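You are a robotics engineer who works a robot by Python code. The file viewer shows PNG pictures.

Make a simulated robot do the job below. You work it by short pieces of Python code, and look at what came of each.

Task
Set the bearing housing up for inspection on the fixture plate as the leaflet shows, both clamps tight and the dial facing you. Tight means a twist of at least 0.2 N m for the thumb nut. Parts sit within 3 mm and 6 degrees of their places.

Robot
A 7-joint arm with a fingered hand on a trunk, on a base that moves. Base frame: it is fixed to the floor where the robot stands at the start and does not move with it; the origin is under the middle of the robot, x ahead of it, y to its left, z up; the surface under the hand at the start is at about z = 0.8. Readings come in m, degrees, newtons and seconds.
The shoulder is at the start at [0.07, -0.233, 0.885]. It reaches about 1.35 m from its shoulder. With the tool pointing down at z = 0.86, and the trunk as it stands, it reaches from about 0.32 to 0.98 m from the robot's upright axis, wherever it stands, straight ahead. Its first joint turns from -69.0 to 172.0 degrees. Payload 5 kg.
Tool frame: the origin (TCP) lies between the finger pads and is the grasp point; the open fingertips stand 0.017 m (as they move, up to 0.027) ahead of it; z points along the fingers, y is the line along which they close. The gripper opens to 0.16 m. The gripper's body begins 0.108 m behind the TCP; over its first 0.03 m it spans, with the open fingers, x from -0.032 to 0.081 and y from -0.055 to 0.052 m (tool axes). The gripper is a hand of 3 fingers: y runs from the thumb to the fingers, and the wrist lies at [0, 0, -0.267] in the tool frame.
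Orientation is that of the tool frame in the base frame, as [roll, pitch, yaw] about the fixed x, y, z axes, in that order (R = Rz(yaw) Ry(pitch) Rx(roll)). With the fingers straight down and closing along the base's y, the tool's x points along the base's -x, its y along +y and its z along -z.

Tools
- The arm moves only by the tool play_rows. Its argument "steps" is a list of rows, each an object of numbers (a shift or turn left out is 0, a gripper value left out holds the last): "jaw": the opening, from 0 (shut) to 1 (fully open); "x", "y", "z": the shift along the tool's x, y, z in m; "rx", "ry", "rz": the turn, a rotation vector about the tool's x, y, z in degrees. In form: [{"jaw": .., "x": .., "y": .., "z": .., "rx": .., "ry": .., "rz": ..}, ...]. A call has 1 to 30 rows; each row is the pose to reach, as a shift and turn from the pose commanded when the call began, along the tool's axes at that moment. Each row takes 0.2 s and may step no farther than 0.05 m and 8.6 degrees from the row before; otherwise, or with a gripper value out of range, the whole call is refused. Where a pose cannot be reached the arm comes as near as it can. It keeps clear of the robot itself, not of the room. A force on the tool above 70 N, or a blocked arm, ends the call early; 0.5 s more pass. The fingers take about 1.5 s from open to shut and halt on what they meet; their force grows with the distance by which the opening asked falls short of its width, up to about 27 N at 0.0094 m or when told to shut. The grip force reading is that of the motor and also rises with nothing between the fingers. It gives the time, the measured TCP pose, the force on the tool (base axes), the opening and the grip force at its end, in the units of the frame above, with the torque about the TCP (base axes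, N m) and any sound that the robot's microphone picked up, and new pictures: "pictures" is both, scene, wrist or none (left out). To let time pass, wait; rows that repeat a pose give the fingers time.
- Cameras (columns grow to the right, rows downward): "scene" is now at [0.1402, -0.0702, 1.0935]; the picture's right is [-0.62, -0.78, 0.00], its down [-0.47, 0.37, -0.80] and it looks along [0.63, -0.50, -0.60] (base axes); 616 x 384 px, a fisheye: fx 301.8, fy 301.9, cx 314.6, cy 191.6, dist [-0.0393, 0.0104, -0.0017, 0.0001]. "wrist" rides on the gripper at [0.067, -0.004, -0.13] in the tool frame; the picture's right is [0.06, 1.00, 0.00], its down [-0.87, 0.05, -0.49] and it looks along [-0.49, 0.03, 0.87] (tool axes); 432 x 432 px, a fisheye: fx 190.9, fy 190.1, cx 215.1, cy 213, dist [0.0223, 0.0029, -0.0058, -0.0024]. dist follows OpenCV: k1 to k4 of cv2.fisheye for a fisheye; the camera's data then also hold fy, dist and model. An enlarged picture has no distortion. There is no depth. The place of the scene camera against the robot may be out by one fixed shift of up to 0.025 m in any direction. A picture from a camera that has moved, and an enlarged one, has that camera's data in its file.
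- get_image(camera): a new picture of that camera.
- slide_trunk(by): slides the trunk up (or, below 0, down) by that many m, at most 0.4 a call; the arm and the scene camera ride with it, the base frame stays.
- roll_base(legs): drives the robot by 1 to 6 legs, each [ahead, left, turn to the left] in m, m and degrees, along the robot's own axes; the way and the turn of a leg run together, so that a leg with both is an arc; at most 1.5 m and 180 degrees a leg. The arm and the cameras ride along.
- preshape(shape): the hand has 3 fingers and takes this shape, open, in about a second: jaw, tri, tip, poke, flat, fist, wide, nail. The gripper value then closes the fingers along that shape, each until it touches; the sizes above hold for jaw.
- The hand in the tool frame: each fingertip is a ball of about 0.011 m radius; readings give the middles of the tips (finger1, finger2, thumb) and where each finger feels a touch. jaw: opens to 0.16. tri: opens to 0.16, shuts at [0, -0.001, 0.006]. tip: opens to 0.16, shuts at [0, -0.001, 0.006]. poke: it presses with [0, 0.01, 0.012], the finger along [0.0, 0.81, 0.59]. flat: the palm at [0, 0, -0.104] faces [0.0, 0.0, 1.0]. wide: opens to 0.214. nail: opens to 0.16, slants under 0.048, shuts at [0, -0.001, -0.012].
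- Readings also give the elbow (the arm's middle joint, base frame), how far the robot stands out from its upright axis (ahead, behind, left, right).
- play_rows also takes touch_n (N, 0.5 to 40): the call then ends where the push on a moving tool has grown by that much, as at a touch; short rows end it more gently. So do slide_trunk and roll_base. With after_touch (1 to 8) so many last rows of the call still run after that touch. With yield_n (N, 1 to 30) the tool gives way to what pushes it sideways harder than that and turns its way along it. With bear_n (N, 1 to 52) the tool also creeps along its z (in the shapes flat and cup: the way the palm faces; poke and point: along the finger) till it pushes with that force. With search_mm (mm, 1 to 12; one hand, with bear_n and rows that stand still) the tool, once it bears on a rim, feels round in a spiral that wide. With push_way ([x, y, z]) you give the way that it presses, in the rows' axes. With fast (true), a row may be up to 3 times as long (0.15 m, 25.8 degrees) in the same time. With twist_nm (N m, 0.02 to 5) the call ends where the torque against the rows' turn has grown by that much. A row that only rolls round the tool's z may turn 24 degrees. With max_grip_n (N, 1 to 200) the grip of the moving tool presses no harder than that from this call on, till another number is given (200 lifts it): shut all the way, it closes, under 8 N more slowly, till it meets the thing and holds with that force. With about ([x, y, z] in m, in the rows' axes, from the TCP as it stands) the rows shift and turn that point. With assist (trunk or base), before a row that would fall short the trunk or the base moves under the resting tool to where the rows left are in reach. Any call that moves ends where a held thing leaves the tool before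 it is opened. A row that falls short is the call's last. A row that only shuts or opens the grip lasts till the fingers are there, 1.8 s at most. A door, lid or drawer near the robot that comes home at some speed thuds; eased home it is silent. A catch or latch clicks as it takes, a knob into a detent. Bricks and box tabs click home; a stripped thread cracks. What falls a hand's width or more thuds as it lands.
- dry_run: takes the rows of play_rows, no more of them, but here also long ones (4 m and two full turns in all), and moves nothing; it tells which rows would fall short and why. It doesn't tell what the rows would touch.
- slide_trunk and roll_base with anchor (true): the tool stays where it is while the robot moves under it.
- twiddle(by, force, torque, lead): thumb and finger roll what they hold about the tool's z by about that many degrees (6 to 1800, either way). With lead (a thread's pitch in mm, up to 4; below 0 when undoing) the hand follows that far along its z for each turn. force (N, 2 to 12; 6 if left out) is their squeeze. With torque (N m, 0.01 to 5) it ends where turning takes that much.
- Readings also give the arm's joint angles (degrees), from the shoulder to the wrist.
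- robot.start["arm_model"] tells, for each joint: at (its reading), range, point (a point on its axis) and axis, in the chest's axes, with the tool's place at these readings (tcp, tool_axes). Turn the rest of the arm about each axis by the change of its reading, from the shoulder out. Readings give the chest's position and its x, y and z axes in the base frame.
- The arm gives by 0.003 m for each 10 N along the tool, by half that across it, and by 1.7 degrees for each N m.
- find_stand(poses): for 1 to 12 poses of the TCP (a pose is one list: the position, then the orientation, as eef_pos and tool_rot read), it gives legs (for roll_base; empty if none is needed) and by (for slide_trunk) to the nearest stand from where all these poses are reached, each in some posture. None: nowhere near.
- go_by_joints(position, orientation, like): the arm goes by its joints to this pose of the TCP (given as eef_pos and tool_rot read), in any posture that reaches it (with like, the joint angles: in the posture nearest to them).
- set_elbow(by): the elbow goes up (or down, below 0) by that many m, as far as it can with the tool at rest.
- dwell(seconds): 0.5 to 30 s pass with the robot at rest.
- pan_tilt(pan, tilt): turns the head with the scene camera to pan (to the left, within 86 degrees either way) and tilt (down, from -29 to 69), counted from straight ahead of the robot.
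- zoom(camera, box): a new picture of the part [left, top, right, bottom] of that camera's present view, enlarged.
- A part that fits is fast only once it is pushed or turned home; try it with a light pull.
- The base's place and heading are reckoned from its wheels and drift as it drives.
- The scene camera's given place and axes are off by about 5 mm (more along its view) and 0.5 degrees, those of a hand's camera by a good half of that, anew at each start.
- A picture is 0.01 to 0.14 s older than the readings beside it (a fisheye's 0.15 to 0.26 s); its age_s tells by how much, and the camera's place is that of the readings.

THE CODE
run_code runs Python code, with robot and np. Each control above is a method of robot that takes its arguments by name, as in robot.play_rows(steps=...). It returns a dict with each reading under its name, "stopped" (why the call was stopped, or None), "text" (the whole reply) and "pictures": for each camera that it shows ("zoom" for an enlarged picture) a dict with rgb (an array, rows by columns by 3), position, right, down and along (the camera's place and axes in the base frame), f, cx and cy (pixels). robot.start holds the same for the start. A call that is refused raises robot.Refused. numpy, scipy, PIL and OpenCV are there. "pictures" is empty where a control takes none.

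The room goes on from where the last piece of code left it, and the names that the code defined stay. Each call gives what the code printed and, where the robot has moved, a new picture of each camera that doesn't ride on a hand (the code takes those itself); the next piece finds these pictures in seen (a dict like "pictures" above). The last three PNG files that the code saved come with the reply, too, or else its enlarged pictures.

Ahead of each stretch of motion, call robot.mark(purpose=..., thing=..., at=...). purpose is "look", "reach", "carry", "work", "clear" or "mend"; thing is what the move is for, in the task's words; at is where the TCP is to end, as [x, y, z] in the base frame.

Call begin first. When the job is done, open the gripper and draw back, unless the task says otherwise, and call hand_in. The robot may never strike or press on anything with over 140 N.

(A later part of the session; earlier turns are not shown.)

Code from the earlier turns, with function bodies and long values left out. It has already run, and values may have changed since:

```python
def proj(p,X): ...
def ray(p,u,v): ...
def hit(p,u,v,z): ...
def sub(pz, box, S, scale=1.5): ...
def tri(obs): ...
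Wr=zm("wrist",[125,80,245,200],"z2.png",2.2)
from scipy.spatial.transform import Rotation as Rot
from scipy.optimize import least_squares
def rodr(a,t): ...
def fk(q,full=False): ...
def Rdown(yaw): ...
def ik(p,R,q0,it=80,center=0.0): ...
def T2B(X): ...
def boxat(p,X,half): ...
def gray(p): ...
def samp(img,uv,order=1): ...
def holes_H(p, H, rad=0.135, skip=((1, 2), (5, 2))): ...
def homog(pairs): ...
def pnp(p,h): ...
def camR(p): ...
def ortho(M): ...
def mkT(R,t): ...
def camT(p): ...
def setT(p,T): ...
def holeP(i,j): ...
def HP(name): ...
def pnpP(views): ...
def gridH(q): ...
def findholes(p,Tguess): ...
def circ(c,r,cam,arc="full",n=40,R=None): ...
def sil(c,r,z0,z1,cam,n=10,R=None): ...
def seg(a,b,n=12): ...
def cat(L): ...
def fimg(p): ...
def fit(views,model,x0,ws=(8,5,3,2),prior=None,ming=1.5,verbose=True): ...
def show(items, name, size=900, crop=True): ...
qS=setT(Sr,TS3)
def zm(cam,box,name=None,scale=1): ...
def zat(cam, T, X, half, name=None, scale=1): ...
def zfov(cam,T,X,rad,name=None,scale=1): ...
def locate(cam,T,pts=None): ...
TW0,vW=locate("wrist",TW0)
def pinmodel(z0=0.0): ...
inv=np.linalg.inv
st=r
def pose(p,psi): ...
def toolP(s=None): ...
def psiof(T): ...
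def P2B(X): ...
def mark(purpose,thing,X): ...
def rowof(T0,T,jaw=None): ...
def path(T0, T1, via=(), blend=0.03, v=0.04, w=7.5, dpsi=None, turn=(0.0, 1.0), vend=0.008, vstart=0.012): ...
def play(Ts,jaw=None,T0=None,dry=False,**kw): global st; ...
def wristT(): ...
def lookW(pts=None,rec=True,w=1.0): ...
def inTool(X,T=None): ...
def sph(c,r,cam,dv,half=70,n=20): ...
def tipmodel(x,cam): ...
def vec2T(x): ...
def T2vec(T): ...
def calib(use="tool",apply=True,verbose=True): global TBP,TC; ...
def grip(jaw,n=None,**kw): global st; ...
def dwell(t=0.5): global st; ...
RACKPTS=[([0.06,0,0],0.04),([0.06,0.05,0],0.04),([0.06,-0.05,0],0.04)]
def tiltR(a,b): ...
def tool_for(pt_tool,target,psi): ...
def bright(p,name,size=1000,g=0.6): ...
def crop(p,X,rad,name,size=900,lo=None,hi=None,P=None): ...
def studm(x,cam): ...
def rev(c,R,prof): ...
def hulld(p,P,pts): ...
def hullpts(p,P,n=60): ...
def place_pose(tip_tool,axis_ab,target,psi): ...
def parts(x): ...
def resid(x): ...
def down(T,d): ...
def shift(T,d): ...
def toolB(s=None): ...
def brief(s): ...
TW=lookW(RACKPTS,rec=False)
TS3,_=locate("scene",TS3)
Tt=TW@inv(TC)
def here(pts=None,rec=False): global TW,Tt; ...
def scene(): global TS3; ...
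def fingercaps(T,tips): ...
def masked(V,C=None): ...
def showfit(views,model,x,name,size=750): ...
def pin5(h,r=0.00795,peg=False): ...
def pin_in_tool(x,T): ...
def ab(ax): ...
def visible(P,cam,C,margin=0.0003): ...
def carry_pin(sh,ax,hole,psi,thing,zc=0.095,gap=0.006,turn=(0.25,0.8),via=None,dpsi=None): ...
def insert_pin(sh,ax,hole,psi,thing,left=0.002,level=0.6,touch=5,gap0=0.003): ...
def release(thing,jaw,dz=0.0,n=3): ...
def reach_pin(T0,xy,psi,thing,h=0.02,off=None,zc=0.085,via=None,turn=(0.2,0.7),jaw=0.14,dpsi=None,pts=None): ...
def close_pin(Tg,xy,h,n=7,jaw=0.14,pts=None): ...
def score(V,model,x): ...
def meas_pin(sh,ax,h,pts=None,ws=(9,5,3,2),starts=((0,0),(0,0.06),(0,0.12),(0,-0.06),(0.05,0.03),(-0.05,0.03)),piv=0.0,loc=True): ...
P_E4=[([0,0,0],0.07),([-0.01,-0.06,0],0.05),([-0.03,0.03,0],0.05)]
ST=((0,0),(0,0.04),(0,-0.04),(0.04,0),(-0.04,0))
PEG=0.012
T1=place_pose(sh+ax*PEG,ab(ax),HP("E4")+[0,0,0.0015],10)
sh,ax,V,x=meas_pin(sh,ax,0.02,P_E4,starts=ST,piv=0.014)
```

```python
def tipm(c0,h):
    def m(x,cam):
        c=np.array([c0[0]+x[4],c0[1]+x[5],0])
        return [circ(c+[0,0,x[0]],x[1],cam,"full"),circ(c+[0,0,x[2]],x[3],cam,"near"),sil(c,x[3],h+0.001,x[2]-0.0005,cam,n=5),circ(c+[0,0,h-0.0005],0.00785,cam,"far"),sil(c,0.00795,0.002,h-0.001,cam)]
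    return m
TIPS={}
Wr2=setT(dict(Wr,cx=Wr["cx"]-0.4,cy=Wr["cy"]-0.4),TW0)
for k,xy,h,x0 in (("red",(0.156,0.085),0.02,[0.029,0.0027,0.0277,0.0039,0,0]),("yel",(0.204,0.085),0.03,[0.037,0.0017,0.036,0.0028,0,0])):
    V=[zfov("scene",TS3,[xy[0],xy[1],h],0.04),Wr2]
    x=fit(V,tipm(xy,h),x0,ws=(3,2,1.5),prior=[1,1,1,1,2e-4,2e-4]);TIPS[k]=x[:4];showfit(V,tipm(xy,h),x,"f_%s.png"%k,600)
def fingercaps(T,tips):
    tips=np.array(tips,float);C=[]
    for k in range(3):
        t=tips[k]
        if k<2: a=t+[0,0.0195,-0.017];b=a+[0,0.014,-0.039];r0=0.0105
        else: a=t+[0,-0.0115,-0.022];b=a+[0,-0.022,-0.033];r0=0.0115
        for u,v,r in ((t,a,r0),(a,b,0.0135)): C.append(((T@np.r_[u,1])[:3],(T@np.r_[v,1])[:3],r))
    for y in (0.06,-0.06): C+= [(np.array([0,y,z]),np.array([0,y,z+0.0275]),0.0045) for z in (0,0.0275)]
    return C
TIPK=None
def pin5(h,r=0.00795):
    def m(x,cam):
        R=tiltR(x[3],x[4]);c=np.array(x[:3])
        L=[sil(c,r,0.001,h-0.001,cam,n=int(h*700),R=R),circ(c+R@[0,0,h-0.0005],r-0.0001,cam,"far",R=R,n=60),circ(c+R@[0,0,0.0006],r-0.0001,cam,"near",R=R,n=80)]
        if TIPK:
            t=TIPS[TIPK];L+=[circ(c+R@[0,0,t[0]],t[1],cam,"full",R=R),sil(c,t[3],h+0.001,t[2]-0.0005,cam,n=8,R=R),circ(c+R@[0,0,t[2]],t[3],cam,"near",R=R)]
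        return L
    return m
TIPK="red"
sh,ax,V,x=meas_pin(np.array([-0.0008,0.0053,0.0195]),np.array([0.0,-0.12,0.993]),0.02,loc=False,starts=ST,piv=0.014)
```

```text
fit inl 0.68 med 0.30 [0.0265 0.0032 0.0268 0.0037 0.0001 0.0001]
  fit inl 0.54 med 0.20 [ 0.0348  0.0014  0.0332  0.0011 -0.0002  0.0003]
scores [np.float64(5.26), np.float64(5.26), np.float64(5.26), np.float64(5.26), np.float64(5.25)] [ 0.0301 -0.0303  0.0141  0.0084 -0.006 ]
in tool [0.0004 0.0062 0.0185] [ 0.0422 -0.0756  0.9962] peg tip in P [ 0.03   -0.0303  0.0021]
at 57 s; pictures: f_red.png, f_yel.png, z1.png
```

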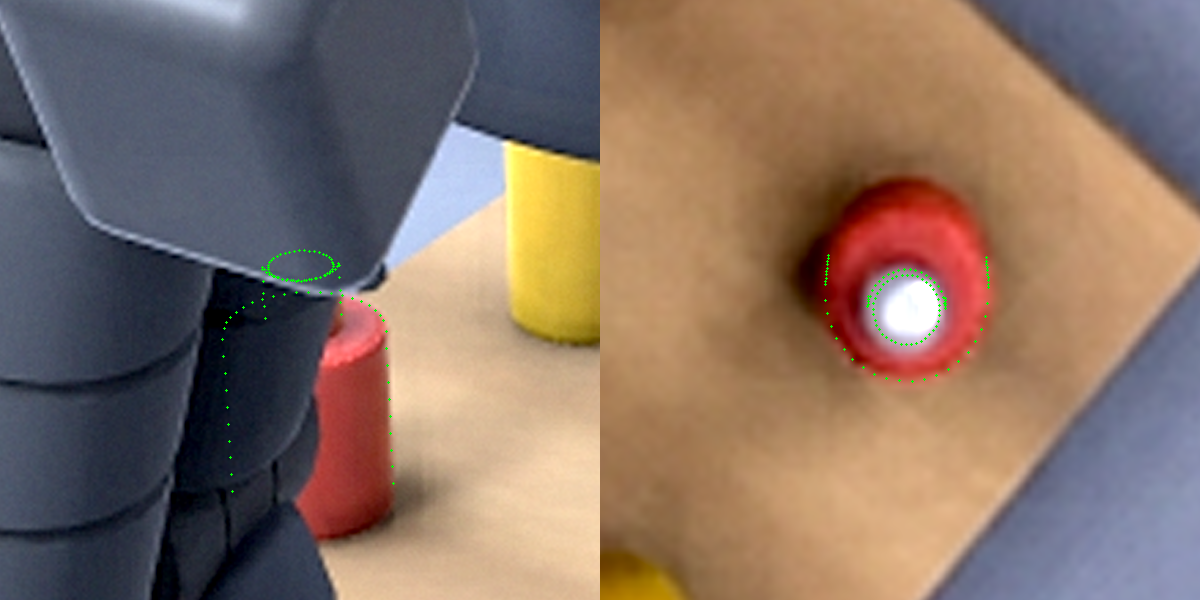

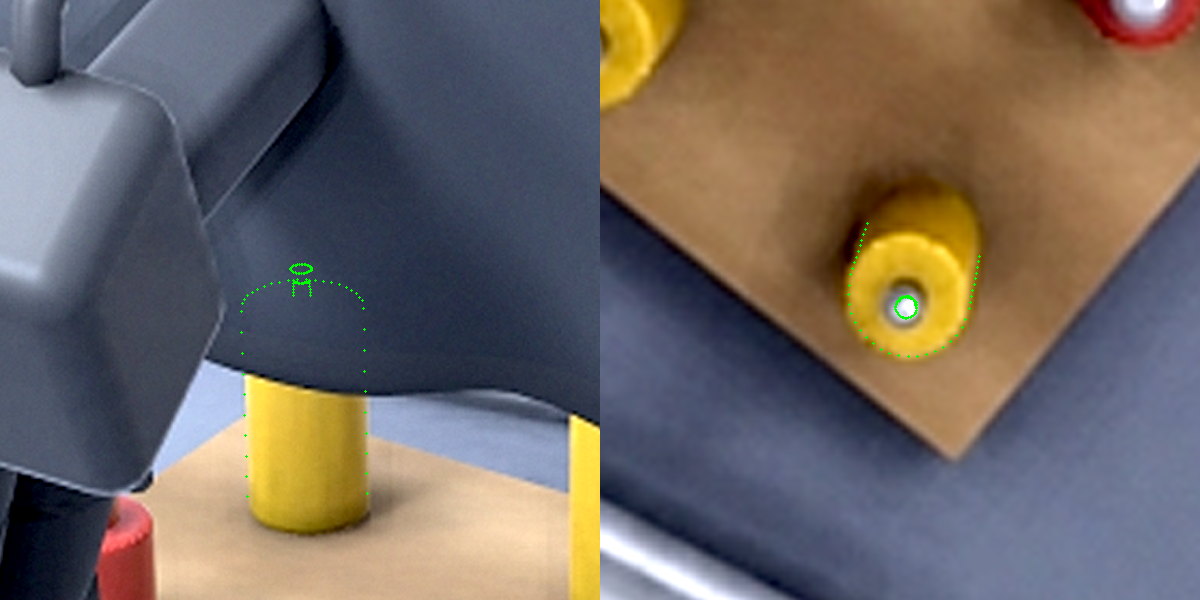

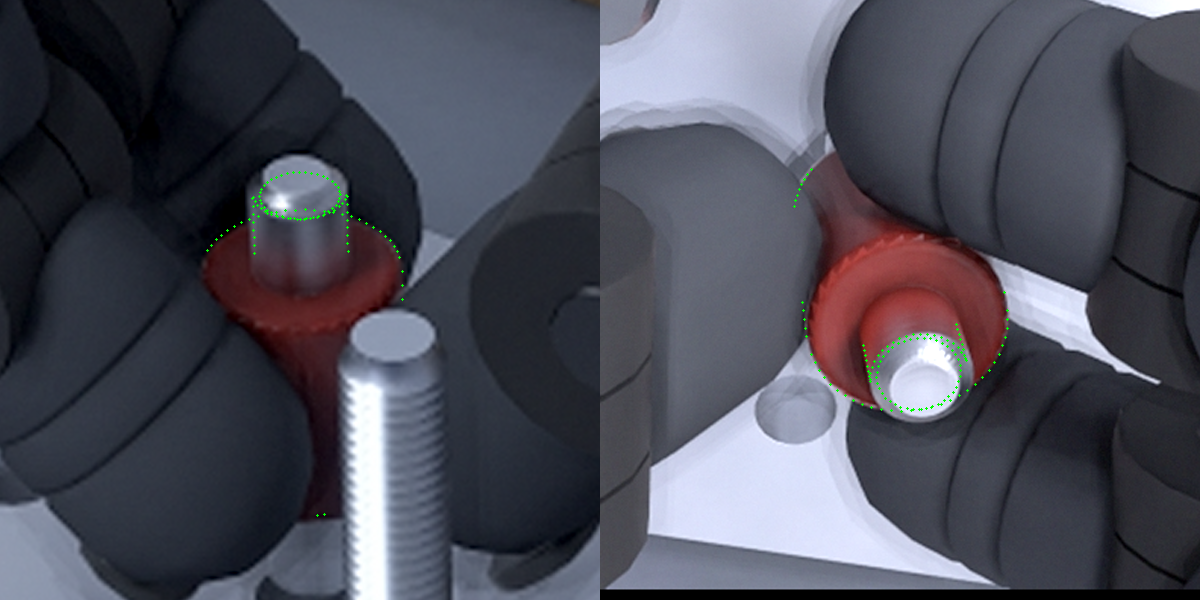

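```python
qS2=dict(qS,cx=qS["cx"]-0.4,cy=qS["cy"]-0.4)
for k,xy,h,x0 in (("red",(0.156,0.035),0.02,[0.029,0.0026,0.0275,0.004,0,0]),("yel",(0.204,0.035),0.03,[0.037,0.0016,0.0358,0.0028,0,0])):
    x=fit([qS2],tipm(xy,h),x0,ws=(2,1.5),prior=[1,1,1,1,3e-4,3e-4]);TIPS[k]=x[:4]
TIPS["red"]=np.array([0.029,0.0026,0.0275,0.004])
def m9(x,cam):
    TIPS["red"]=x[5:9];return pin5(0.02)(x[:5],cam)
V=masked([zfov("scene",TS3,[0.03,-0.03,0.028],0.04),zfov("wrist",TW,[0.03,-0.03,0.03],0.022)])
x=fit(V,m9,[0.0301,-0.0303,0.0138,0.008,-0.006,0.029,0.0026,0.0275,0.004],ws=(6,4,3,2));showfit(V,m9,x,"z1.png",800)
TIPS["red"]=x[5:9];sh,ax=pin_in_tool(x,Tt);print("in tool",sh,ax,"peg tip in P",(Tt@np.r_[sh+ax*PEG,1])[:3])
```

```text
fit inl 0.97 med 0.19 [ 0.029   0.0026  0.0277  0.0037 -0.0002 -0.0005]
  fit inl 0.90 med 0.19 [ 0.0368  0.0013  0.0356  0.0027 -0.     -0.0003]
  fit inl 0.55 med 0.21 [ 0.0308 -0.0304  0.0138 -0.0182  0.0034  0.0288  0.0026  0.0275  0.0039]
in tool [-0.0002  0.006   0.0189] [ 0.0177 -0.0895  0.9958] peg tip in P [ 0.031  -0.0304  0.0018]
at 57 s; pictures: z1.png
```

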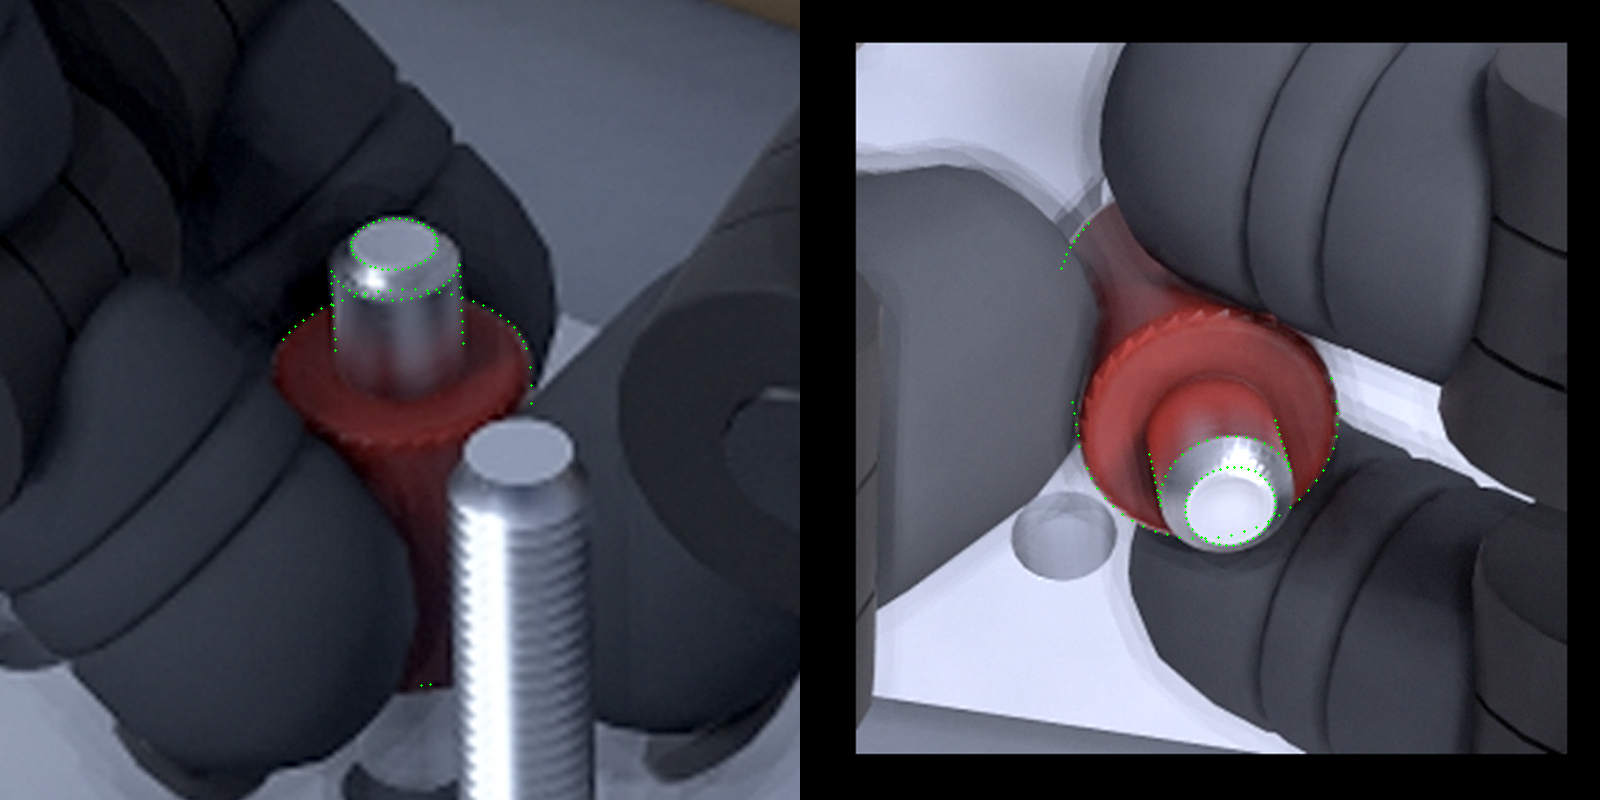

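```python
def push_down(dxy,depth,touch=5,step=0.0015):
    n=max(int(np.ceil(depth/step)),1)
    Ts=[shift(Tt,[dxy[0],dxy[1],-depth*k/n]) for k in range(0,n+1)]
    play(Ts,T0=Tt,touch_n=touch);dwell()
mark("work","first red pin into hole E4",Tt[:3,3]-[0,0,0.0105])
push_down([-0.0007,0.0003],0.0102)
sh,ax,V,x=meas_pin(sh,ax,0.02,P_E4,starts=ST,piv=0.014)
```

```text
t 58.8 P [ 0.0298 -0.036   0.0213] psi 10.1 tilt [1.01 5.06] F [-0.8 -0.5 -0.7] M [-0.01 -0.01 -0.04] w 0.003 grip 7.6 q [ 143   28 -109  129  -62   36  131] STOP: None
    ['touch: [[0.0069, 0.007, 0.0065], [-0.0082, 0.009, 0.005], [-0.0001, -0.0029, 0.0059]]']
t 59.3 P [ 0.0298 -0.036   0.0214] psi 10.1 tilt [1.02 5.08] F [ 0.4 -0.4 -0.2] M [-0.01 -0.02  0.02] w 0.003 grip 6.8 q [ 143   28 -109  129  -62   36  131] STOP: None
    ['touch: [[0.0069, 0.0071, 0.0064], [-0.009, 0.009, 0.0057], [0.0, -0.0015, 0.0055]]']
wrist located: rms mm 0.019 n 31
   tool (camera) [ 0.0299 -0.0378  0.0215] psi 9.99 tilt [1.14 5.02] minus reading mm [ 0.1 -1.9  0.1]
scene located: rms mm 0.093 n 41
scores [np.float64(7.28), np.float64(7.28), np.float64(7.28), np.float64(7.26), np.float64(7.24)] [ 0.0294 -0.03    0.0034 -0.0292 -0.0153]
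in tool [-0.0003  0.0063  0.0187] [ 0.0036 -0.0729  0.9973] peg tip in P [ 0.0298 -0.0298 -0.0086]
at 59 s; pictures: scene, z1.png
```

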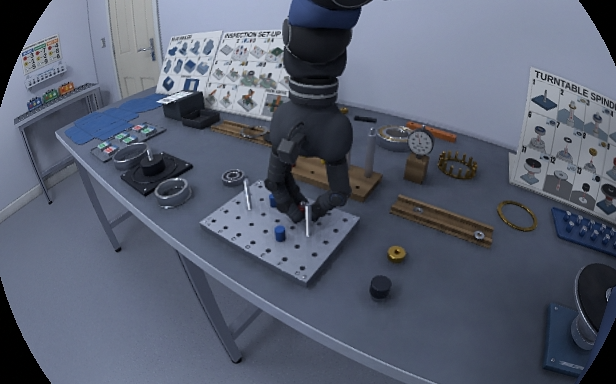

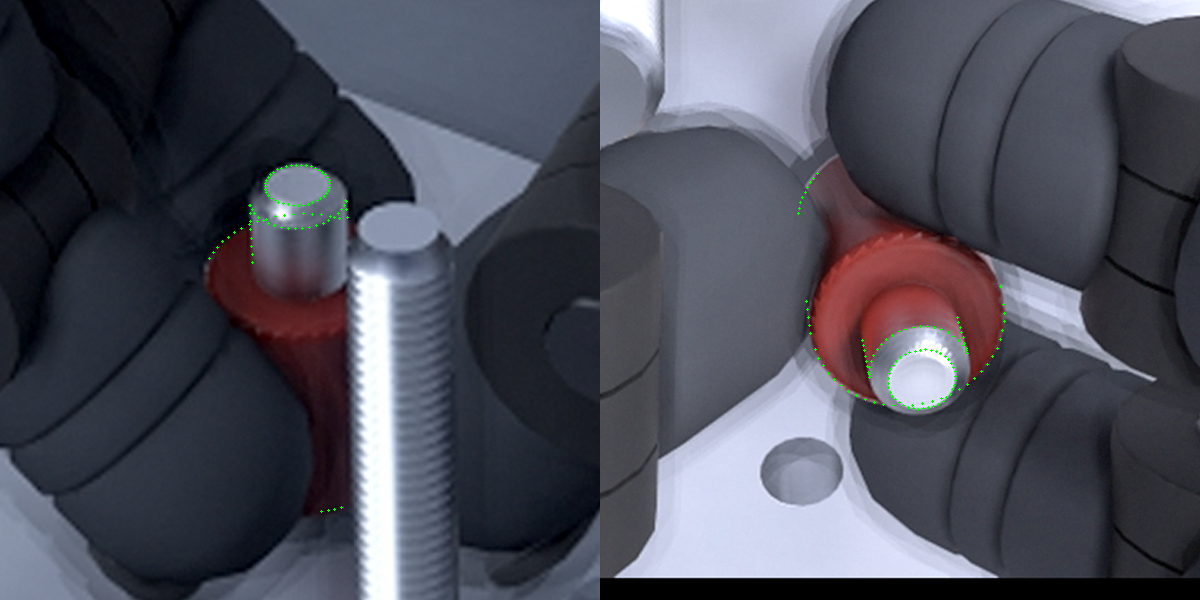

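```python
mark("clear","first red pin",Tt[:3,3]+[0,0,0.065])
T0=shift(Tt,[0,0,0.0015]);play([shift(Tt,[0,0,0.0005]),T0],[0.14,0.14],T0=Tt);print(st["fingertips"])
R2PTS=[([0.06,0.03,0],0.04),([0.06,0.08,0],0.04),([0.06,-0.03,0],0.04)]
Tg=reach_pin(T0,(0.156,0.085),0,"second red pin",pts=R2PTS)
scene()
V=[zfov("scene",TS3,HP("E4")+[0,0,0.01],0.05)];V=masked(V);x=fit(V,pin5(0.02),np.r_[HP("E4"),0,0],prior=[1e-5,1e-5,1,1e-3,1e-3]);showfit(V,pin5(0.02),x,"z2.png",500)
def close_pin(Tg,xy,h,n=7,jaw=0.14,pts=None):
    play([Tg,Tg],[jaw,0],T0=Tt,max_grip_n=n)
    if st["finger_force"]<0.6*n: grip(0)
    print(st["fingertips"]);here(pts or RACKPTS,True);scene()
    return meas_pin(inTool([xy[0],xy[1],0.0006],Tt),np.array([0,0,1.]),h,loc=False)
e=Tt[:3,3]-Tg[:3,3]
if np.abs(e).max()<0.003: sh,ax,V,x=close_pin(Tg,(0.156,0.085),0.02,pts=R2PTS)
```

```text
t 61.0 P [ 0.0318 -0.0368  0.0232] psi 9.9 tilt [1.04 4.96] F [ 0.2 -0.3  1.3] M [-0.06 -0.02 -0.04] w 0.0242 grip 0.0 q [ 143   28 -109  129  -62   36  131] STOP: None
    ['touch: [-, -, [0.0021, -0.0278, 0.0185]]']
[[0.0151, 0.0222, 0.0055], [-0.0153, 0.0219, 0.0051], [0.0006, -0.0249, 0.0056]]
t 64.5 P [0.1583 0.0801 0.0217] psi -0.0 tilt [-0.29 -0.  ] F [-0.2 -0.3  0.6] M [0.01 0.04 0.01] w 0.0222 grip 0.0 q [ 138   17 -119  104  -66   41  120] STOP: None
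t 65.0 P [0.1583 0.0802 0.0217] psi -0.0 tilt [-0.29 -0.01] F [-0.5  0.1  0. ] M [ 0.03  0.03 -0.  ] w 0.0222 grip 0.0 q [ 138   17 -119  104  -66   41  120] STOP: None
wrist located: rms mm 0.012 n 19
   tool (camera) [0.1573 0.079  0.0216] psi -0.02 tilt [-0.24 -0.03] minus reading mm [-1.  -1.2 -0.1]
err mm [ 1.3 -1.8 -1.1]
scene located: rms mm 0.092 n 53
  fit inl 0.54 med 0.30 [ 0.03   -0.0308 -0.0002  0.0308  0.0329]
t 67.0 P [0.1567 0.0819 0.0231] psi -0.0 tilt [-0.25 -0.14] F [-1.3 -1.4  0.4] M [-0.06 -0.02  0.02] w 0.0044 grip 6.4 q [ 138   17 -119  104  -66   41  120] STOP: None
    ['touch: [[0.0072, 0.0065, 0.006], [-0.008, 0.0079, 0.0059], [-0.0008, -0.0034, 0.0062]]']
[[0.015, 0.01, 0.005], [-0.0145, 0.0132, 0.0057], [0.0007, -0.0125, 0.0043]]
wrist located: rms mm 0.013 n 20
   tool (camera) [0.1558 0.0811 0.0228] psi -0.02 tilt [-0.23 -0.04] minus reading mm [-0.9 -0.9 -0.3]
scene located: rms mm 0.092 n 53
scores [np.float64(6.65), np.float64(6.65), np.float64(4.63), np.float64(4.18), np.float64(3.97), np.float64(3.64)] [0.1564 0.0855 0.001  0.0016 0.0833]
in tool [-0.0007  0.0044  0.0218] [-0.0025 -0.0826  0.9966] peg tip in P [ 0.1564  0.0845 -0.011 ]
at 67 s; pictures: scene, z2.png, z1.png
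```

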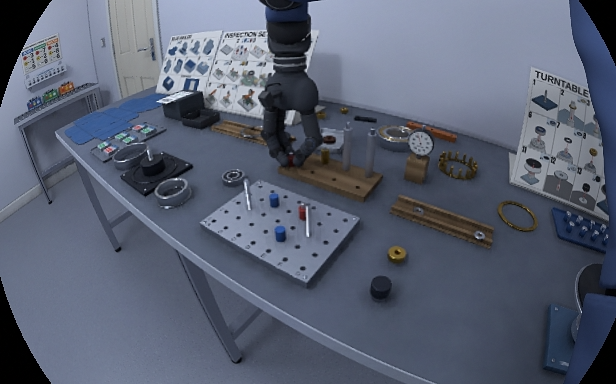

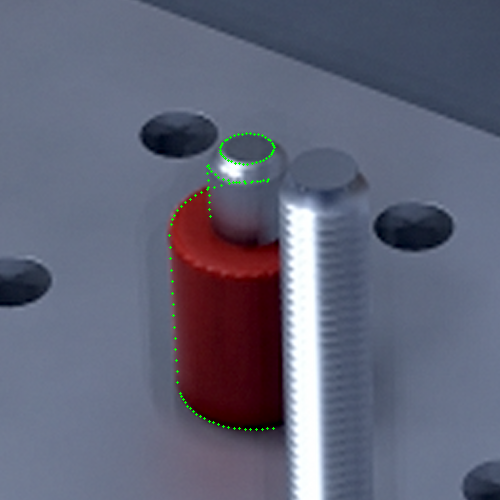

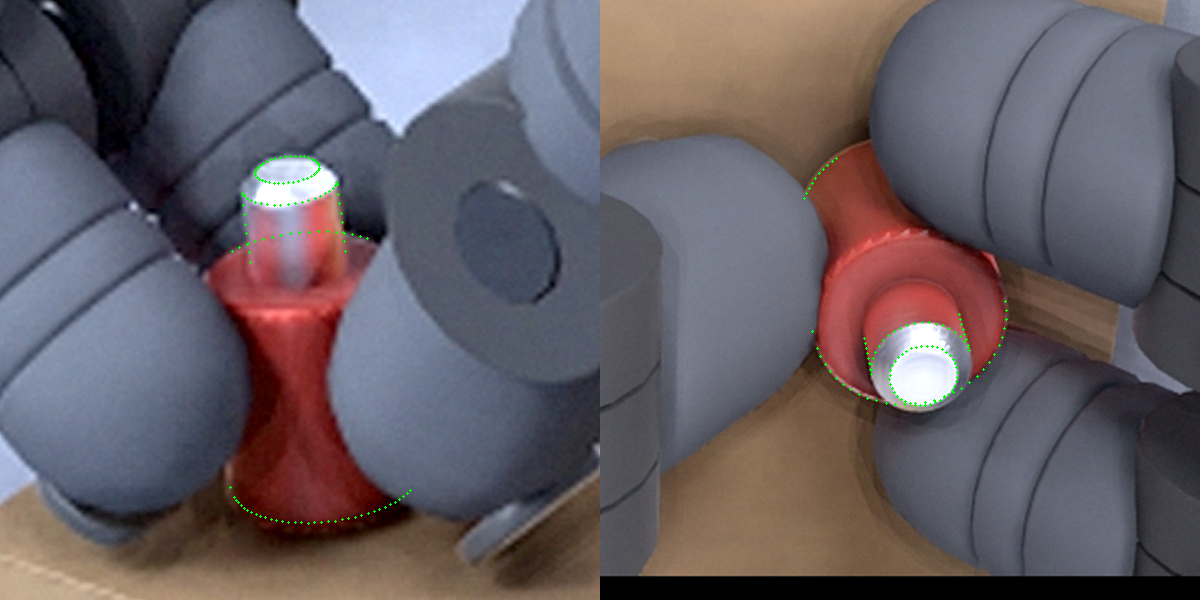

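```python
carry_pin(sh,ax,"C2",45,"second red pin to hole C2",zc=0.10,gap=0.004,turn=(0.2,0.75))
P_C2=[([-0.03,0,0],0.07),([-0.05,-0.03,0],0.05),([-0.05,0.05,0],0.05)]
sh,ax,V,x=meas_pin(sh,ax,0.02,P_C2,starts=ST,piv=0.014)
```

```text
t 70.3 P [-0.0275  0.0279  0.0376] psi 45.0 tilt [-3.08  3.36] F [0.2 0.3 0.3] M [-0.02 -0.   -0.02] w 0.0038 grip 7.5 q [ 143   20 -108  123  -56   41  101] STOP: None
    ['touch: [[0.0067, 0.0087, 0.0055], [-0.0077, 0.0093, 0.0059], [-0.001, -0.0033, 0.0054]]']
t 70.8 P [-0.0273  0.0282  0.0371] psi 44.8 tilt [-3.14  3.38] F [-0.  -0.1  0.1] M [ 0.03 -0.   -0.  ] w 0.0039 grip 7.1 q [ 143   20 -108  123  -56   41  101] STOP: None
    ['touch: [[0.0066, 0.008, 0.0048], [-0.0079, 0.0093, 0.0065], [-0.0005, -0.0026, 0.005]]']
[[0.015, 0.01, 0.005], [-0.0145, 0.0132, 0.0057], [0.0007, -0.0125, 0.0043]]
wrist located: rms mm 0.014 n 18
   tool (camera) [-0.0267  0.0273  0.0366] psi 44.85 tilt [-3.    3.41] minus reading mm [ 0.6 -0.8 -0.5]
scene located: rms mm 0.104 n 39
scores [np.float64(7.16), np.float64(7.16), np.float64(7.16), np.float64(7.16), np.float64(7.16)] [-0.0309  0.0325  0.0156 -0.0122 -0.0054]
in tool [-0.0006  0.0049  0.0215] [-0.0076 -0.0838  0.9965] peg tip in P [-0.0308  0.0326  0.0036]
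at 71 s; pictures: scene, z1.png
```

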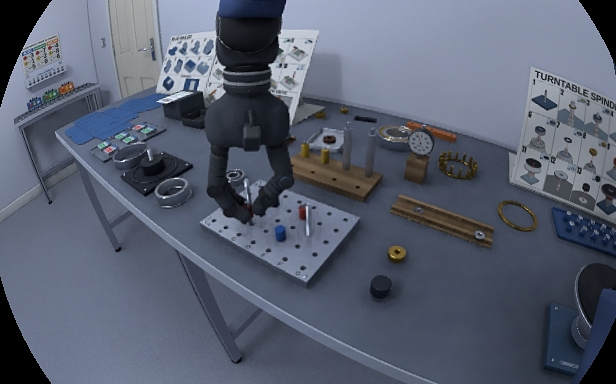

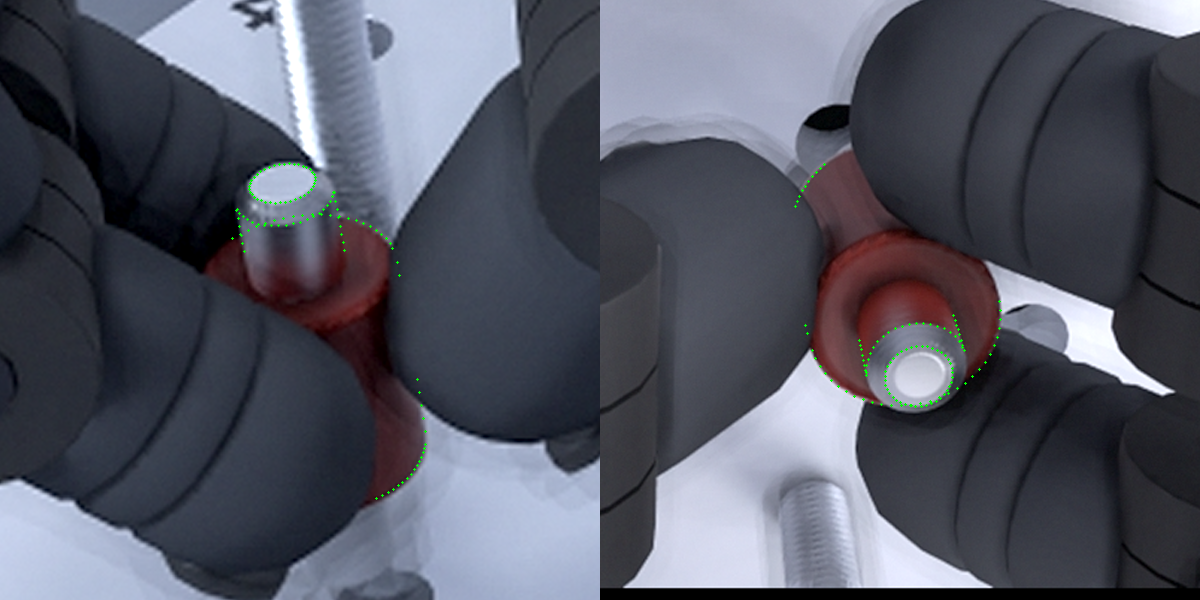

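```python
def align_insert(sh,ax,hole,h,thing,pts,left=0.0025,tol=0.0006,piv=0.014,touch=5):
    for it in range(3):
        tipP=(Tt@np.r_[sh+ax*PEG,1])[:3];e=HP(hole)-tipP
        if np.hypot(*e[:2])<tol: break
        T1=shift(Tt,[e[0],e[1],min(e[2]+0.0018,0.0)])
        play([T1],T0=Tt);dwell()
        sh,ax,V,x=meas_pin(sh,ax,h,pts,starts=ST[:3],piv=piv)
    else:
        print("not aligned");return sh,ax
    mark("work",thing,Tt[:3,3]-[0,0,tipP[2]+PEG-left])
    push_down(e[:2]*0.7,tipP[2]+PEG-left,touch=touch)
    sh,ax,V,x=meas_pin(sh,ax,h,pts,starts=ST[:3],piv=piv)
    return sh,ax
sh,ax=align_insert(sh,ax,"C2",0.02,"second red pin into hole C2",P_C2,left=0.002)
```

```text
t 71.2 P [-0.0268  0.0249  0.0352] psi 44.9 tilt [-3.18  3.43] F [ 0.7 -0.3  0.4] M [ 0.02 -0.04 -0.04] w 0.0039 grip 6.8 q [ 143   20 -108  123  -56   41  101] STOP: None
    ['touch: [[0.0068, 0.0079, 0.0057], [-0.0076, 0.0086, 0.0065], [-0.0004, -0.003, 0.005]]']
t 71.7 P [-0.0268  0.0252  0.0352] psi 44.9 tilt [-3.17  3.4 ] F [-0.2  0.  -0.2] M [-0.02  0.02  0.03] w 0.0039 grip 6.8 q [ 143   20 -108  123  -56   41  101] STOP: None
    ['touch: [[0.0072, 0.0084, 0.0049], [-0.0074, 0.0089, 0.0055], [-0.0013, -0.003, 0.0048]]']
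wrist located: rms mm 0.014 n 16
   tool (camera) [-0.0261  0.0244  0.0346] psi 44.86 tilt [-3.01  3.43] minus reading mm [ 0.7 -0.9 -0.7]
scene located: rms mm 0.105 n 40
scores [np.float64(7.21), np.float64(7.21), np.float64(7.21)] [-0.0303  0.0296  0.0135 -0.0127 -0.0052]
in tool [-0.0006  0.0049  0.0215] [-0.0076 -0.0847  0.9964] peg tip in P [-0.0301  0.0296  0.0015]
t 74.0 P [-0.0247  0.0246  0.0243] psi 44.9 tilt [-3.11  3.29] F [-0.4 -0.1  0.2] M [-0.02  0.02 -0.01] w 0.0041 grip 6.8 q [ 142   20 -108  124  -56   40  101] STOP: None
    ['touch: [[0.0071, 0.0081, 0.0047], [-0.0076, 0.0091, 0.0064], [-0.0011, -0.0027, 0.0053]]']
t 74.5 P [-0.0247  0.0247  0.0242] psi 44.9 tilt [-3.07  3.29] F [ 0.6  0.2 -0.3] M [ 0.02 -0.04  0.02] w 0.0042 grip 7.0 q [ 142   20 -108  124  -56   40  101] STOP: None
    ['touch: [[0.0072, 0.0084, 0.0049], [-0.0083, 0.009, 0.0062], [-0.0008, -0.0029, 0.0055]]']
wrist located: rms mm 0.021 n 15
   tool (camera) [-0.0249  0.0245  0.0236] psi 44.85 tilt [-3.05  3.46] minus reading mm [-0.2 -0.2 -0.6]
scene located: rms mm 0.106 n 37
scores [np.float64(6.86), np.float64(6.86), np.float64(6.86)] [-0.03    0.0296  0.0026  0.0294  0.0103]
in tool [0.0002 0.0055 0.0215] [ 0.033  -0.0668  0.9972] peg tip in P [-0.0304  0.0294 -0.0094]
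at 75 s; pictures: scene, z1.png
```

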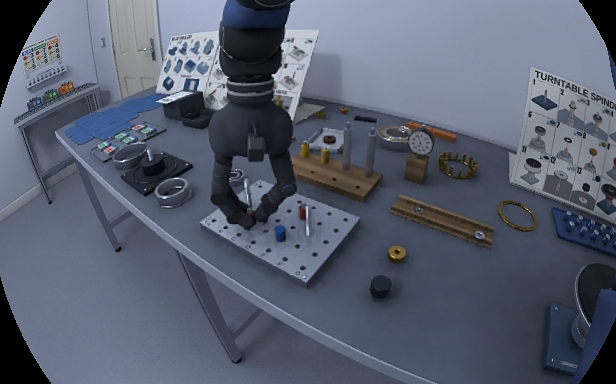

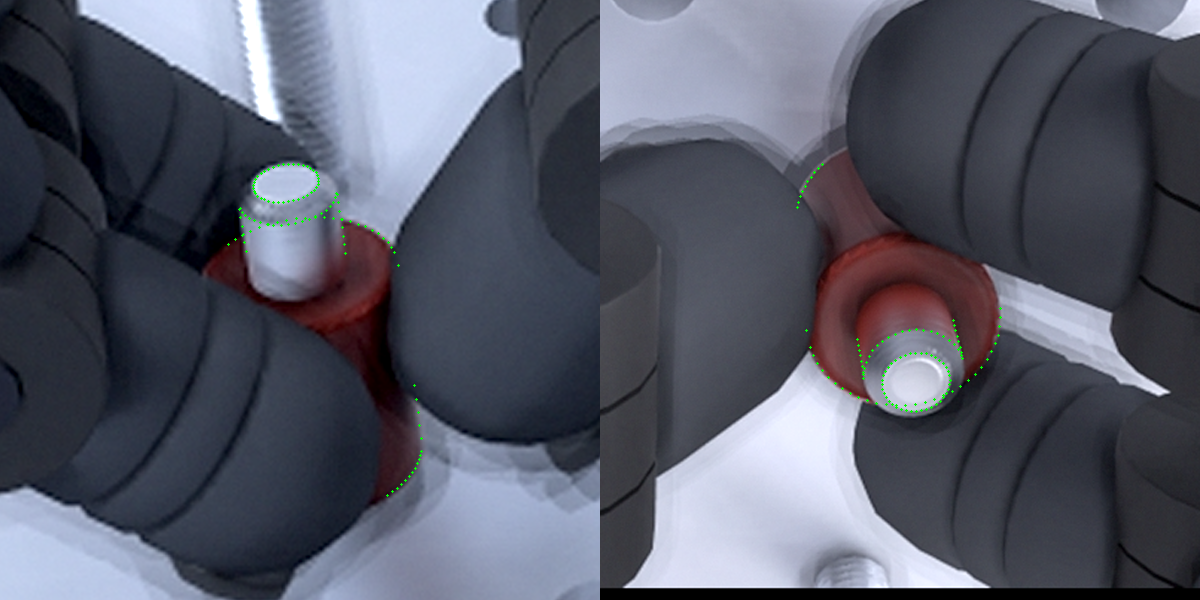

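```python
mark("clear","second red pin",Tt[:3,3]+[0,0,0.065])
T0=shift(Tt,[0,0,0.001]);play([T0],[0.14],T0=Tt);print(st["fingertips"])
YOFF=np.array([0,0.0042,0.028]);TIPK="yel";print(TIPS)
Y2PTS=[([0.06,0.03,0],0.04),([0.05,0.07,0],0.04),([0.06,-0.03,0],0.04),([0.0,0.0,0],0.05)]
Tg=reach_pin(T0,(0.204,0.085),45,"first yellow pin",off=YOFF,pts=Y2PTS,zc=0.09)
scene()
TIPK="red";V=[zfov("scene",TS3,HP("C2")+[0,0,0.01],0.05)];V=masked(V);x=fit(V,pin5(0.02),np.r_[HP("C2"),0,0],prior=[1e-5,1e-5,1,1e-3,1e-3]);showfit(V,pin5(0.02),x,"z2.png",500);TIPK="yel"
e=Tt[:3,3]-Tg[:3,3]
if np.abs(e).max()<0.003: sh,ax,V,x=close_pin(Tg,(0.204,0.085),0.03,pts=Y2PTS)
```

```text
t 75.2 P [-0.0261  0.024   0.0253] psi 44.9 tilt [-3.09  3.3 ] F [-0.1  0.4 -0.1] M [0.   0.   0.02] w 0.017 grip 0.0 q [ 142   20 -108  124  -56   40  101] STOP: None
[[0.0148, 0.0189, 0.0063], [-0.0149, 0.0185, 0.0065], [-0.0004, -0.0212, 0.0048]]
{'red': array([0.0288, 0.0026, 0.0275, 0.0039]), 'yel': array([0.0368, 0.0013, 0.0356, 0.0027])}
t 78.4 P [0.2047 0.0828 0.026 ] psi 45.1 tilt [-0.12 -0.14] F [-0.3  0.9 -0.8] M [ 0.01 -0.03  0.01] w 0.0235 grip 0.1 q [ 141   15 -127  100  -62   44   71] STOP: None
t 78.9 P [0.2047 0.083  0.0262] psi 45.1 tilt [-0.13 -0.1 ] F [ 0.  -0.2  0.2] M [-0.04 -0.01  0.01] w 0.0235 grip 0.0 q [ 141   15 -127  100  -62   44   71] STOP: None
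wrist located: rms mm 0.023 n 31
   tool (camera) [0.205  0.0823 0.0274] psi 45.02 tilt [-0.1  -0.05] minus reading mm [ 0.3 -0.6  1.2]
err mm [-2.   0.3 -0.6]
scene located: rms mm 0.095 n 51
  fit inl 0.88 med 0.28 [-0.03    0.0296 -0.0001  0.0144  0.0161]
t 80.4 P [0.2064 0.0829 0.0281] psi 45.2 tilt [-0.08 -0.12] F [ 0.2  0.4 -0.7] M [ 0.01 -0.01 -0.  ] w 0.0042 grip 6.9 q [ 141   15 -127   99  -62   44   70] STOP: None
    ['touch: [[0.0075, 0.0064, 0.0053], [-0.0073, 0.0072, 0.0062], [0.0001, -0.0036, 0.0053]]']
[[0.0158, 0.0127, 0.0063], [-0.0159, 0.0109, 0.0063], [0.0, -0.0144, 0.0045]]
wrist located: rms mm 0.016 n 31
   tool (camera) [0.2076 0.0819 0.0284] psi 45.02 tilt [-0.11 -0.03] minus reading mm [ 1.2 -1.   0.3]
scene located: rms mm 0.094 n 50
scores [np.float64(6.11), np.float64(4.53), np.float64(4.32), np.float64(4.18), np.float64(3.83), np.float64(3.74)] [0.204  0.0845 0.0003 0.0034 0.0052]
in tool [0.0006 0.0044 0.0281] [ 0.0044 -0.0022  1.    ] peg tip in P [ 0.204   0.0845 -0.0117]
at 80 s; pictures: scene, z2.png, z1.png
```

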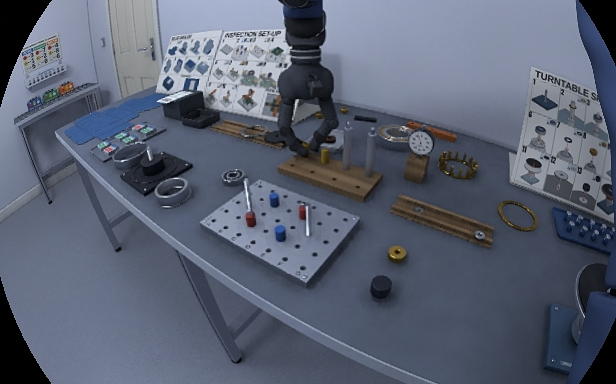

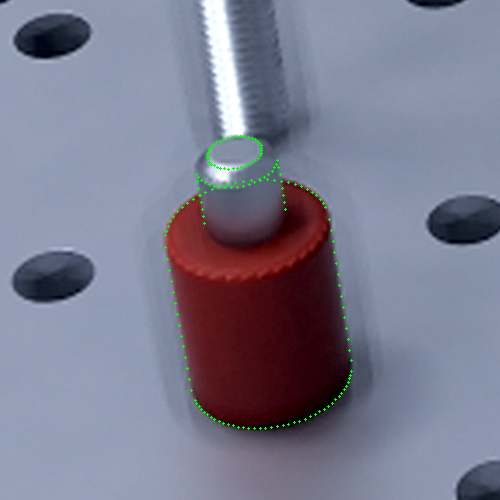

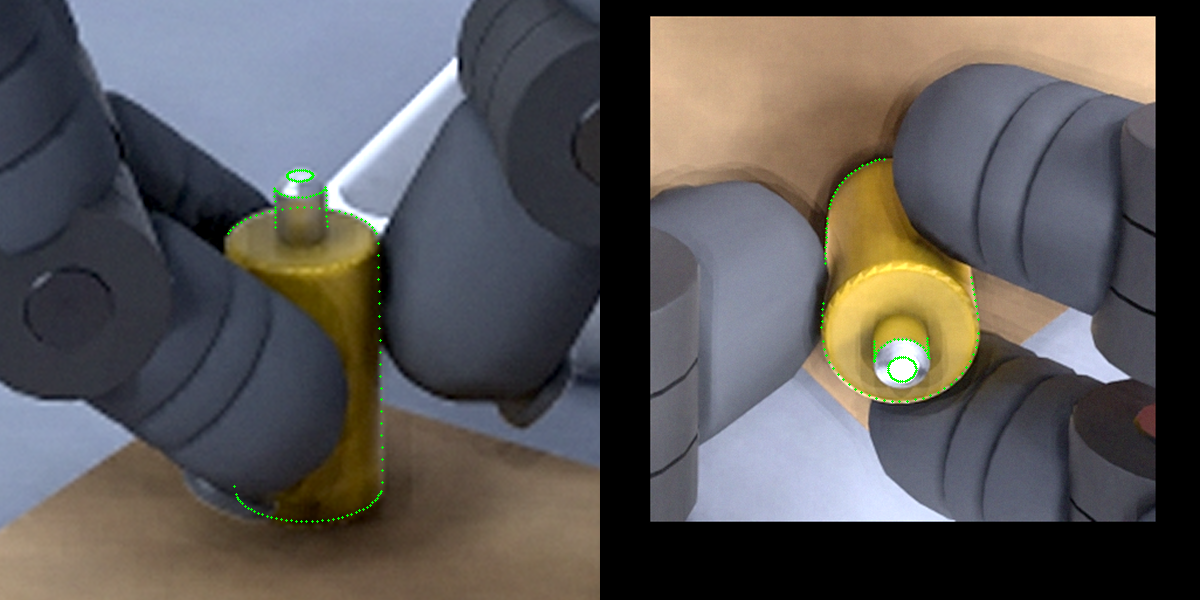

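```python
carry_pin(sh,ax,"A3",64,"first yellow pin to hole A3",zc=0.09,gap=0.004,turn=(0.2,0.7))
P_A3=[([-0.03,0.04,0],0.06),([-0.05,0.07,0],0.05),([-0.03,-0.02,0],0.06)]
sh,ax,V,x=meas_pin(sh,ax,0.03,P_A3,starts=ST+((0,0.08),),piv=0.022)
```

```text
t 83.3 P [0.0043 0.0883 0.0437] psi 63.9 tilt [0.09 0.13] F [-0.3  0.5 -0.2] M [ 0.01 -0.01 -0.  ] w 0.0049 grip 6.8 q [ 145   11 -114  112  -57   44   75] STOP: None
    ['touch: [[0.0075, 0.0071, 0.0065], [-0.0069, 0.0079, 0.0057], [-0.0005, -0.0034, 0.004]]']
t 83.8 P [0.0039 0.0884 0.044 ] psi 63.9 tilt [0.07 0.18] F [-0.1 -0.3 -0.2] M [-0.01 -0.01  0.01] w 0.0049 grip 6.6 q [ 145   11 -114  112  -57   44   75] STOP: None
    ['touch: [[0.0083, 0.0075, 0.0063], [-0.0072, 0.0082, 0.0055], [-0.0005, -0.0044, 0.0044]]']
[[0.015, 0.0104, 0.0059], [-0.015, 0.0104, 0.0064], [-0.0003, -0.0134, 0.004]]
wrist located: rms mm 0.130 n 33
   tool (camera) [0.0059 0.0882 0.0444] psi 63.87 tilt [0.14 0.21] minus reading mm [ 2.  -0.2  0.4]
scene located: rms mm 0.095 n 49
scores [np.float64(6.89), np.float64(5.44), np.float64(4.81), np.float64(4.48), np.float64(4.29), np.float64(4.0)] [ 0.0017  0.0899  0.0173 -0.0561  0.0105]
in tool [0.0004 0.0045 0.0271] [-0.011  -0.0544  0.9985] peg tip in P [0.0024 0.0898 0.0053]
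at 84 s; pictures: scene, z1.png
```

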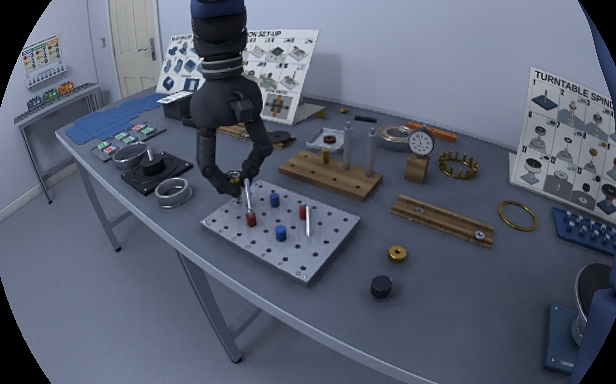

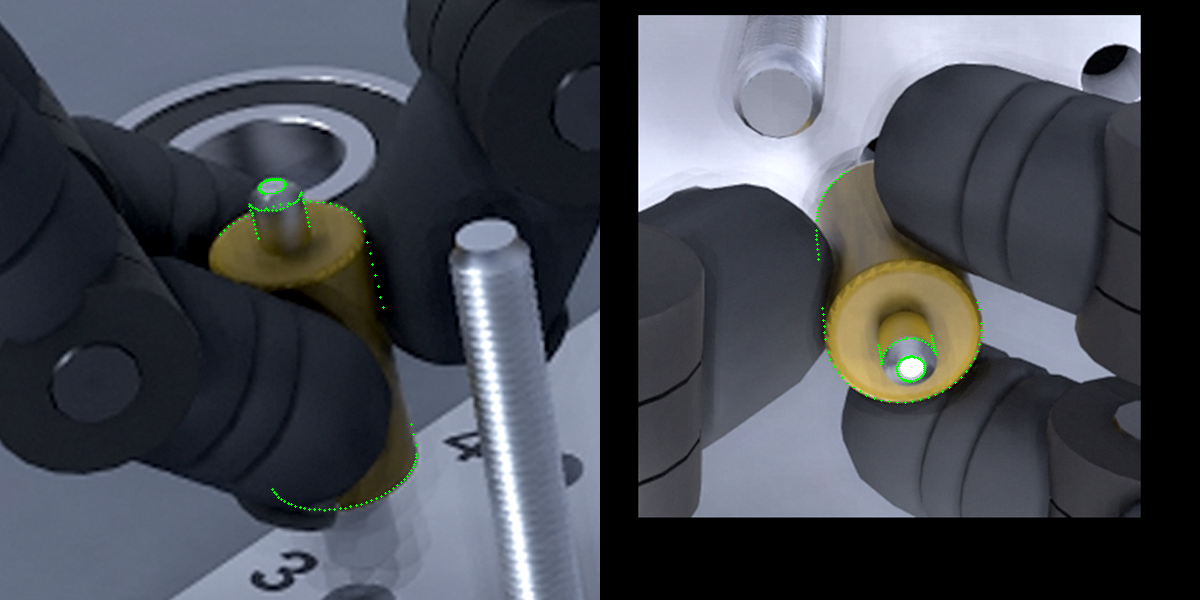

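```python
OCC={(1,2),(5,2),(2,3),(4,1),(4,3),(2,1)}
def findholes(p,Tguess):
    return holes_H(p,gridH(setT(p,Tguess)),skip=OCC)
def pnpP(views):
    G=[];n=[]
    for p,h in views:
        for k,v in h.items():
            G.append(holeP(*k));n.append([(v[0][0]-p["cx"])/p["f"],(v[0][1]-p["cy"])/p["f"]])
    G=np.array(G);n=np.array(n);d=np.c_[n,np.ones(len(n))];d/=np.linalg.norm(d,axis=1,keepdims=True)
    Ti=inv(camT(views[0][0]));x=np.r_[Rot.from_matrix(Ti[:3,:3]).as_rotvec(),Ti[:3,3]];keep=np.ones(len(G),bool)
    def f(x): return np.cross(Rot.from_rotvec(x[:3]).apply(G)+x[3:],d)*1000
    for it in range(2):
        s=least_squares(lambda x:f(x)[keep].ravel(),x,loss='soft_l1',f_scale=0.05,x_scale=1e-3);x=s.x
        e=np.linalg.norm(f(x),axis=1);keep=e<max(3.5*np.median(e),0.05)
    return inv(mkT(Rot.from_rotvec(x[:3]).as_matrix(),x[3:])),np.sqrt((e[keep]**2).mean()),keep.sum()
def align_insert(sh,ax,hole,h,thing,pts,left=0.0025,tol=0.0006,piv=0.014,touch=5):
    for it in range(3):
        tipP=(Tt@np.r_[sh+ax*PEG,1])[:3];e=HP(hole)-tipP;u=Tt[:3,:3]@ax;tl=np.degrees(np.hypot(u[0],u[1]))
        if np.hypot(*e[:2])<tol and tl<2.5: break
        if tl>1.5: T1=place_pose(sh+ax*PEG,ab(ax),HP(hole)+[0,0,min(tipP[2],0.002)],psiof(Tt))
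        else: T1=shift(Tt,[e[0],e[1],min(e[2]+0.0018,0.0)])
        play([T1],T0=Tt);dwell()
        sh,ax,V,x=meas_pin(sh,ax,h,pts,starts=ST[:3],piv=piv)
    else:
        print("not aligned");return sh,ax
    mark("work",thing,Tt[:3,3]-[0,0,tipP[2]+PEG-left])
    push_down(e[:2]*0.7,tipP[2]+PEG-left,touch=touch)
    sh,ax,V,x=meas_pin(sh,ax,h,pts,starts=ST[:3],piv=piv)
    return sh,ax
sh,ax=align_insert(sh,ax,"A3",0.03,"first yellow pin into hole A3",P_A3,left=0.0005,piv=0.022)
```

```text
t 84.5 P [0.0055 0.0889 0.0405] psi 63.9 tilt [-2.74  0.88] F [-0.2  1.1  0.2] M [ 0.01 -0.    0.01] w 0.0049 grip 7.4 q [ 143   13 -114  112  -56   45   75] STOP: None
    ['touch: [[0.0083, 0.0069, 0.006], [-0.0068, 0.0074, 0.0051], [0.0, -0.0037, 0.0042]]']
t 85.0 P [0.0051 0.089  0.0405] psi 63.9 tilt [-2.73  0.89] F [ 0.2  0.1 -0.5] M [ 0.01 -0.   -0.02] w 0.0049 grip 7.1 q [ 143   13 -114  112  -56   45   75] STOP: None
    ['touch: [[0.0076, 0.0064, 0.0059], [-0.0077, 0.0079, 0.0061], [0.0001, -0.004, 0.004]]']
wrist located: rms mm 0.074 n 26
   tool (camera) [0.006  0.0883 0.0401] psi 63.85 tilt [-2.71  0.81] minus reading mm [ 0.9 -0.7 -0.4]
scene located: rms mm 0.096 n 48
scores [np.float64(6.35), np.float64(6.35), np.float64(6.35)] [ 0.0005  0.0904  0.0132 -0.0069 -0.0029]
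in tool [0.0003 0.0046 0.0271] [-0.0138 -0.0537  0.9985] peg tip in P [0.0006 0.0905 0.0012]
t 85.4 P [0.0035 0.0895 0.0404] psi 63.9 tilt [-2.75  0.73] F [ 0.7 -0.3  0.5] M [ 0.04 -0.04 -0.01] w 0.0049 grip 7.0 q [ 143   13 -114  113  -56   45   76] STOP: None
    ['touch: [[0.0078, 0.0072, 0.0061], [-0.0064, 0.0075, 0.0057], [-0.0002, -0.0042, 0.0041]]']
t 85.9 P [0.0036 0.0896 0.0404] psi 64.0 tilt [-2.77  0.73] F [ 0.1 -0.1 -0.1] M [-0.01  0.    0.  ] w 0.0049 grip 7.2 q [ 143   13 -114  113  -56   45   76] STOP: None
    ['touch: [[0.0082, 0.008, 0.0063], [-0.0072, 0.0083, 0.0059], [0.0003, -0.0044, 0.0038]]']
wrist located: rms mm 0.079 n 30
   tool (camera) [0.0049 0.088  0.04  ] psi 63.88 tilt [-2.73  0.77] minus reading mm [ 1.3 -1.6 -0.4]
scene located: rms mm 0.096 n 49
scores [np.float64(6.63), np.float64(6.62), np.float64(6.62)] [-0.0007  0.09    0.0132 -0.0073 -0.0024]
in tool [0.0004 0.0045 0.0271] [-0.0142 -0.0542  0.9984] peg tip in P [-0.0006  0.09    0.0012]
t 88.4 P [0.0046 0.0889 0.0279] psi 63.9 tilt [-2.81  0.75] F [ 0.2 -0.6  0. ] M [-0.02 -0.03 -0.02] w 0.0046 grip 5.9 q [ 142   13 -114  113  -56   44   76] STOP: None
    ['touch: [[0.0093, 0.0074, 0.006], [-0.0076, 0.0079, 0.0053], [0.0002, -0.0045, 0.0052]]']
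t 88.9 P [0.0047 0.0888 0.0281] psi 63.8 tilt [-2.81  0.75] F [ 0.3 -1.   0.4] M [-0.02 -0.01  0.01] w 0.0039 grip 4.5 q [ 142   13 -114  113  -56   44   76] STOP: None
    ['touch: [[0.0085, 0.0071, 0.006], [-0.0073, 0.0082, 0.0066], [0.0, -0.0045, 0.0052]]']
wrist located: rms mm 0.078 n 33
   tool (camera) [0.0053 0.0886 0.0275] psi 63.86 tilt [-2.67  0.83] minus reading mm [ 0.6 -0.2 -0.5]
scene located: rms mm 0.096 n 49
scores [np.float64(6.57), np.float64(6.56), np.float64(6.56)] [-0.0007  0.0899  0.0004  0.0046  0.0279]
in tool [0.0013 0.0046 0.0274] [ 0.0195 -0.0562  0.9982] peg tip in P [-0.0007  0.0895 -0.0116]
at 89 s; pictures: scene, z1.png
```

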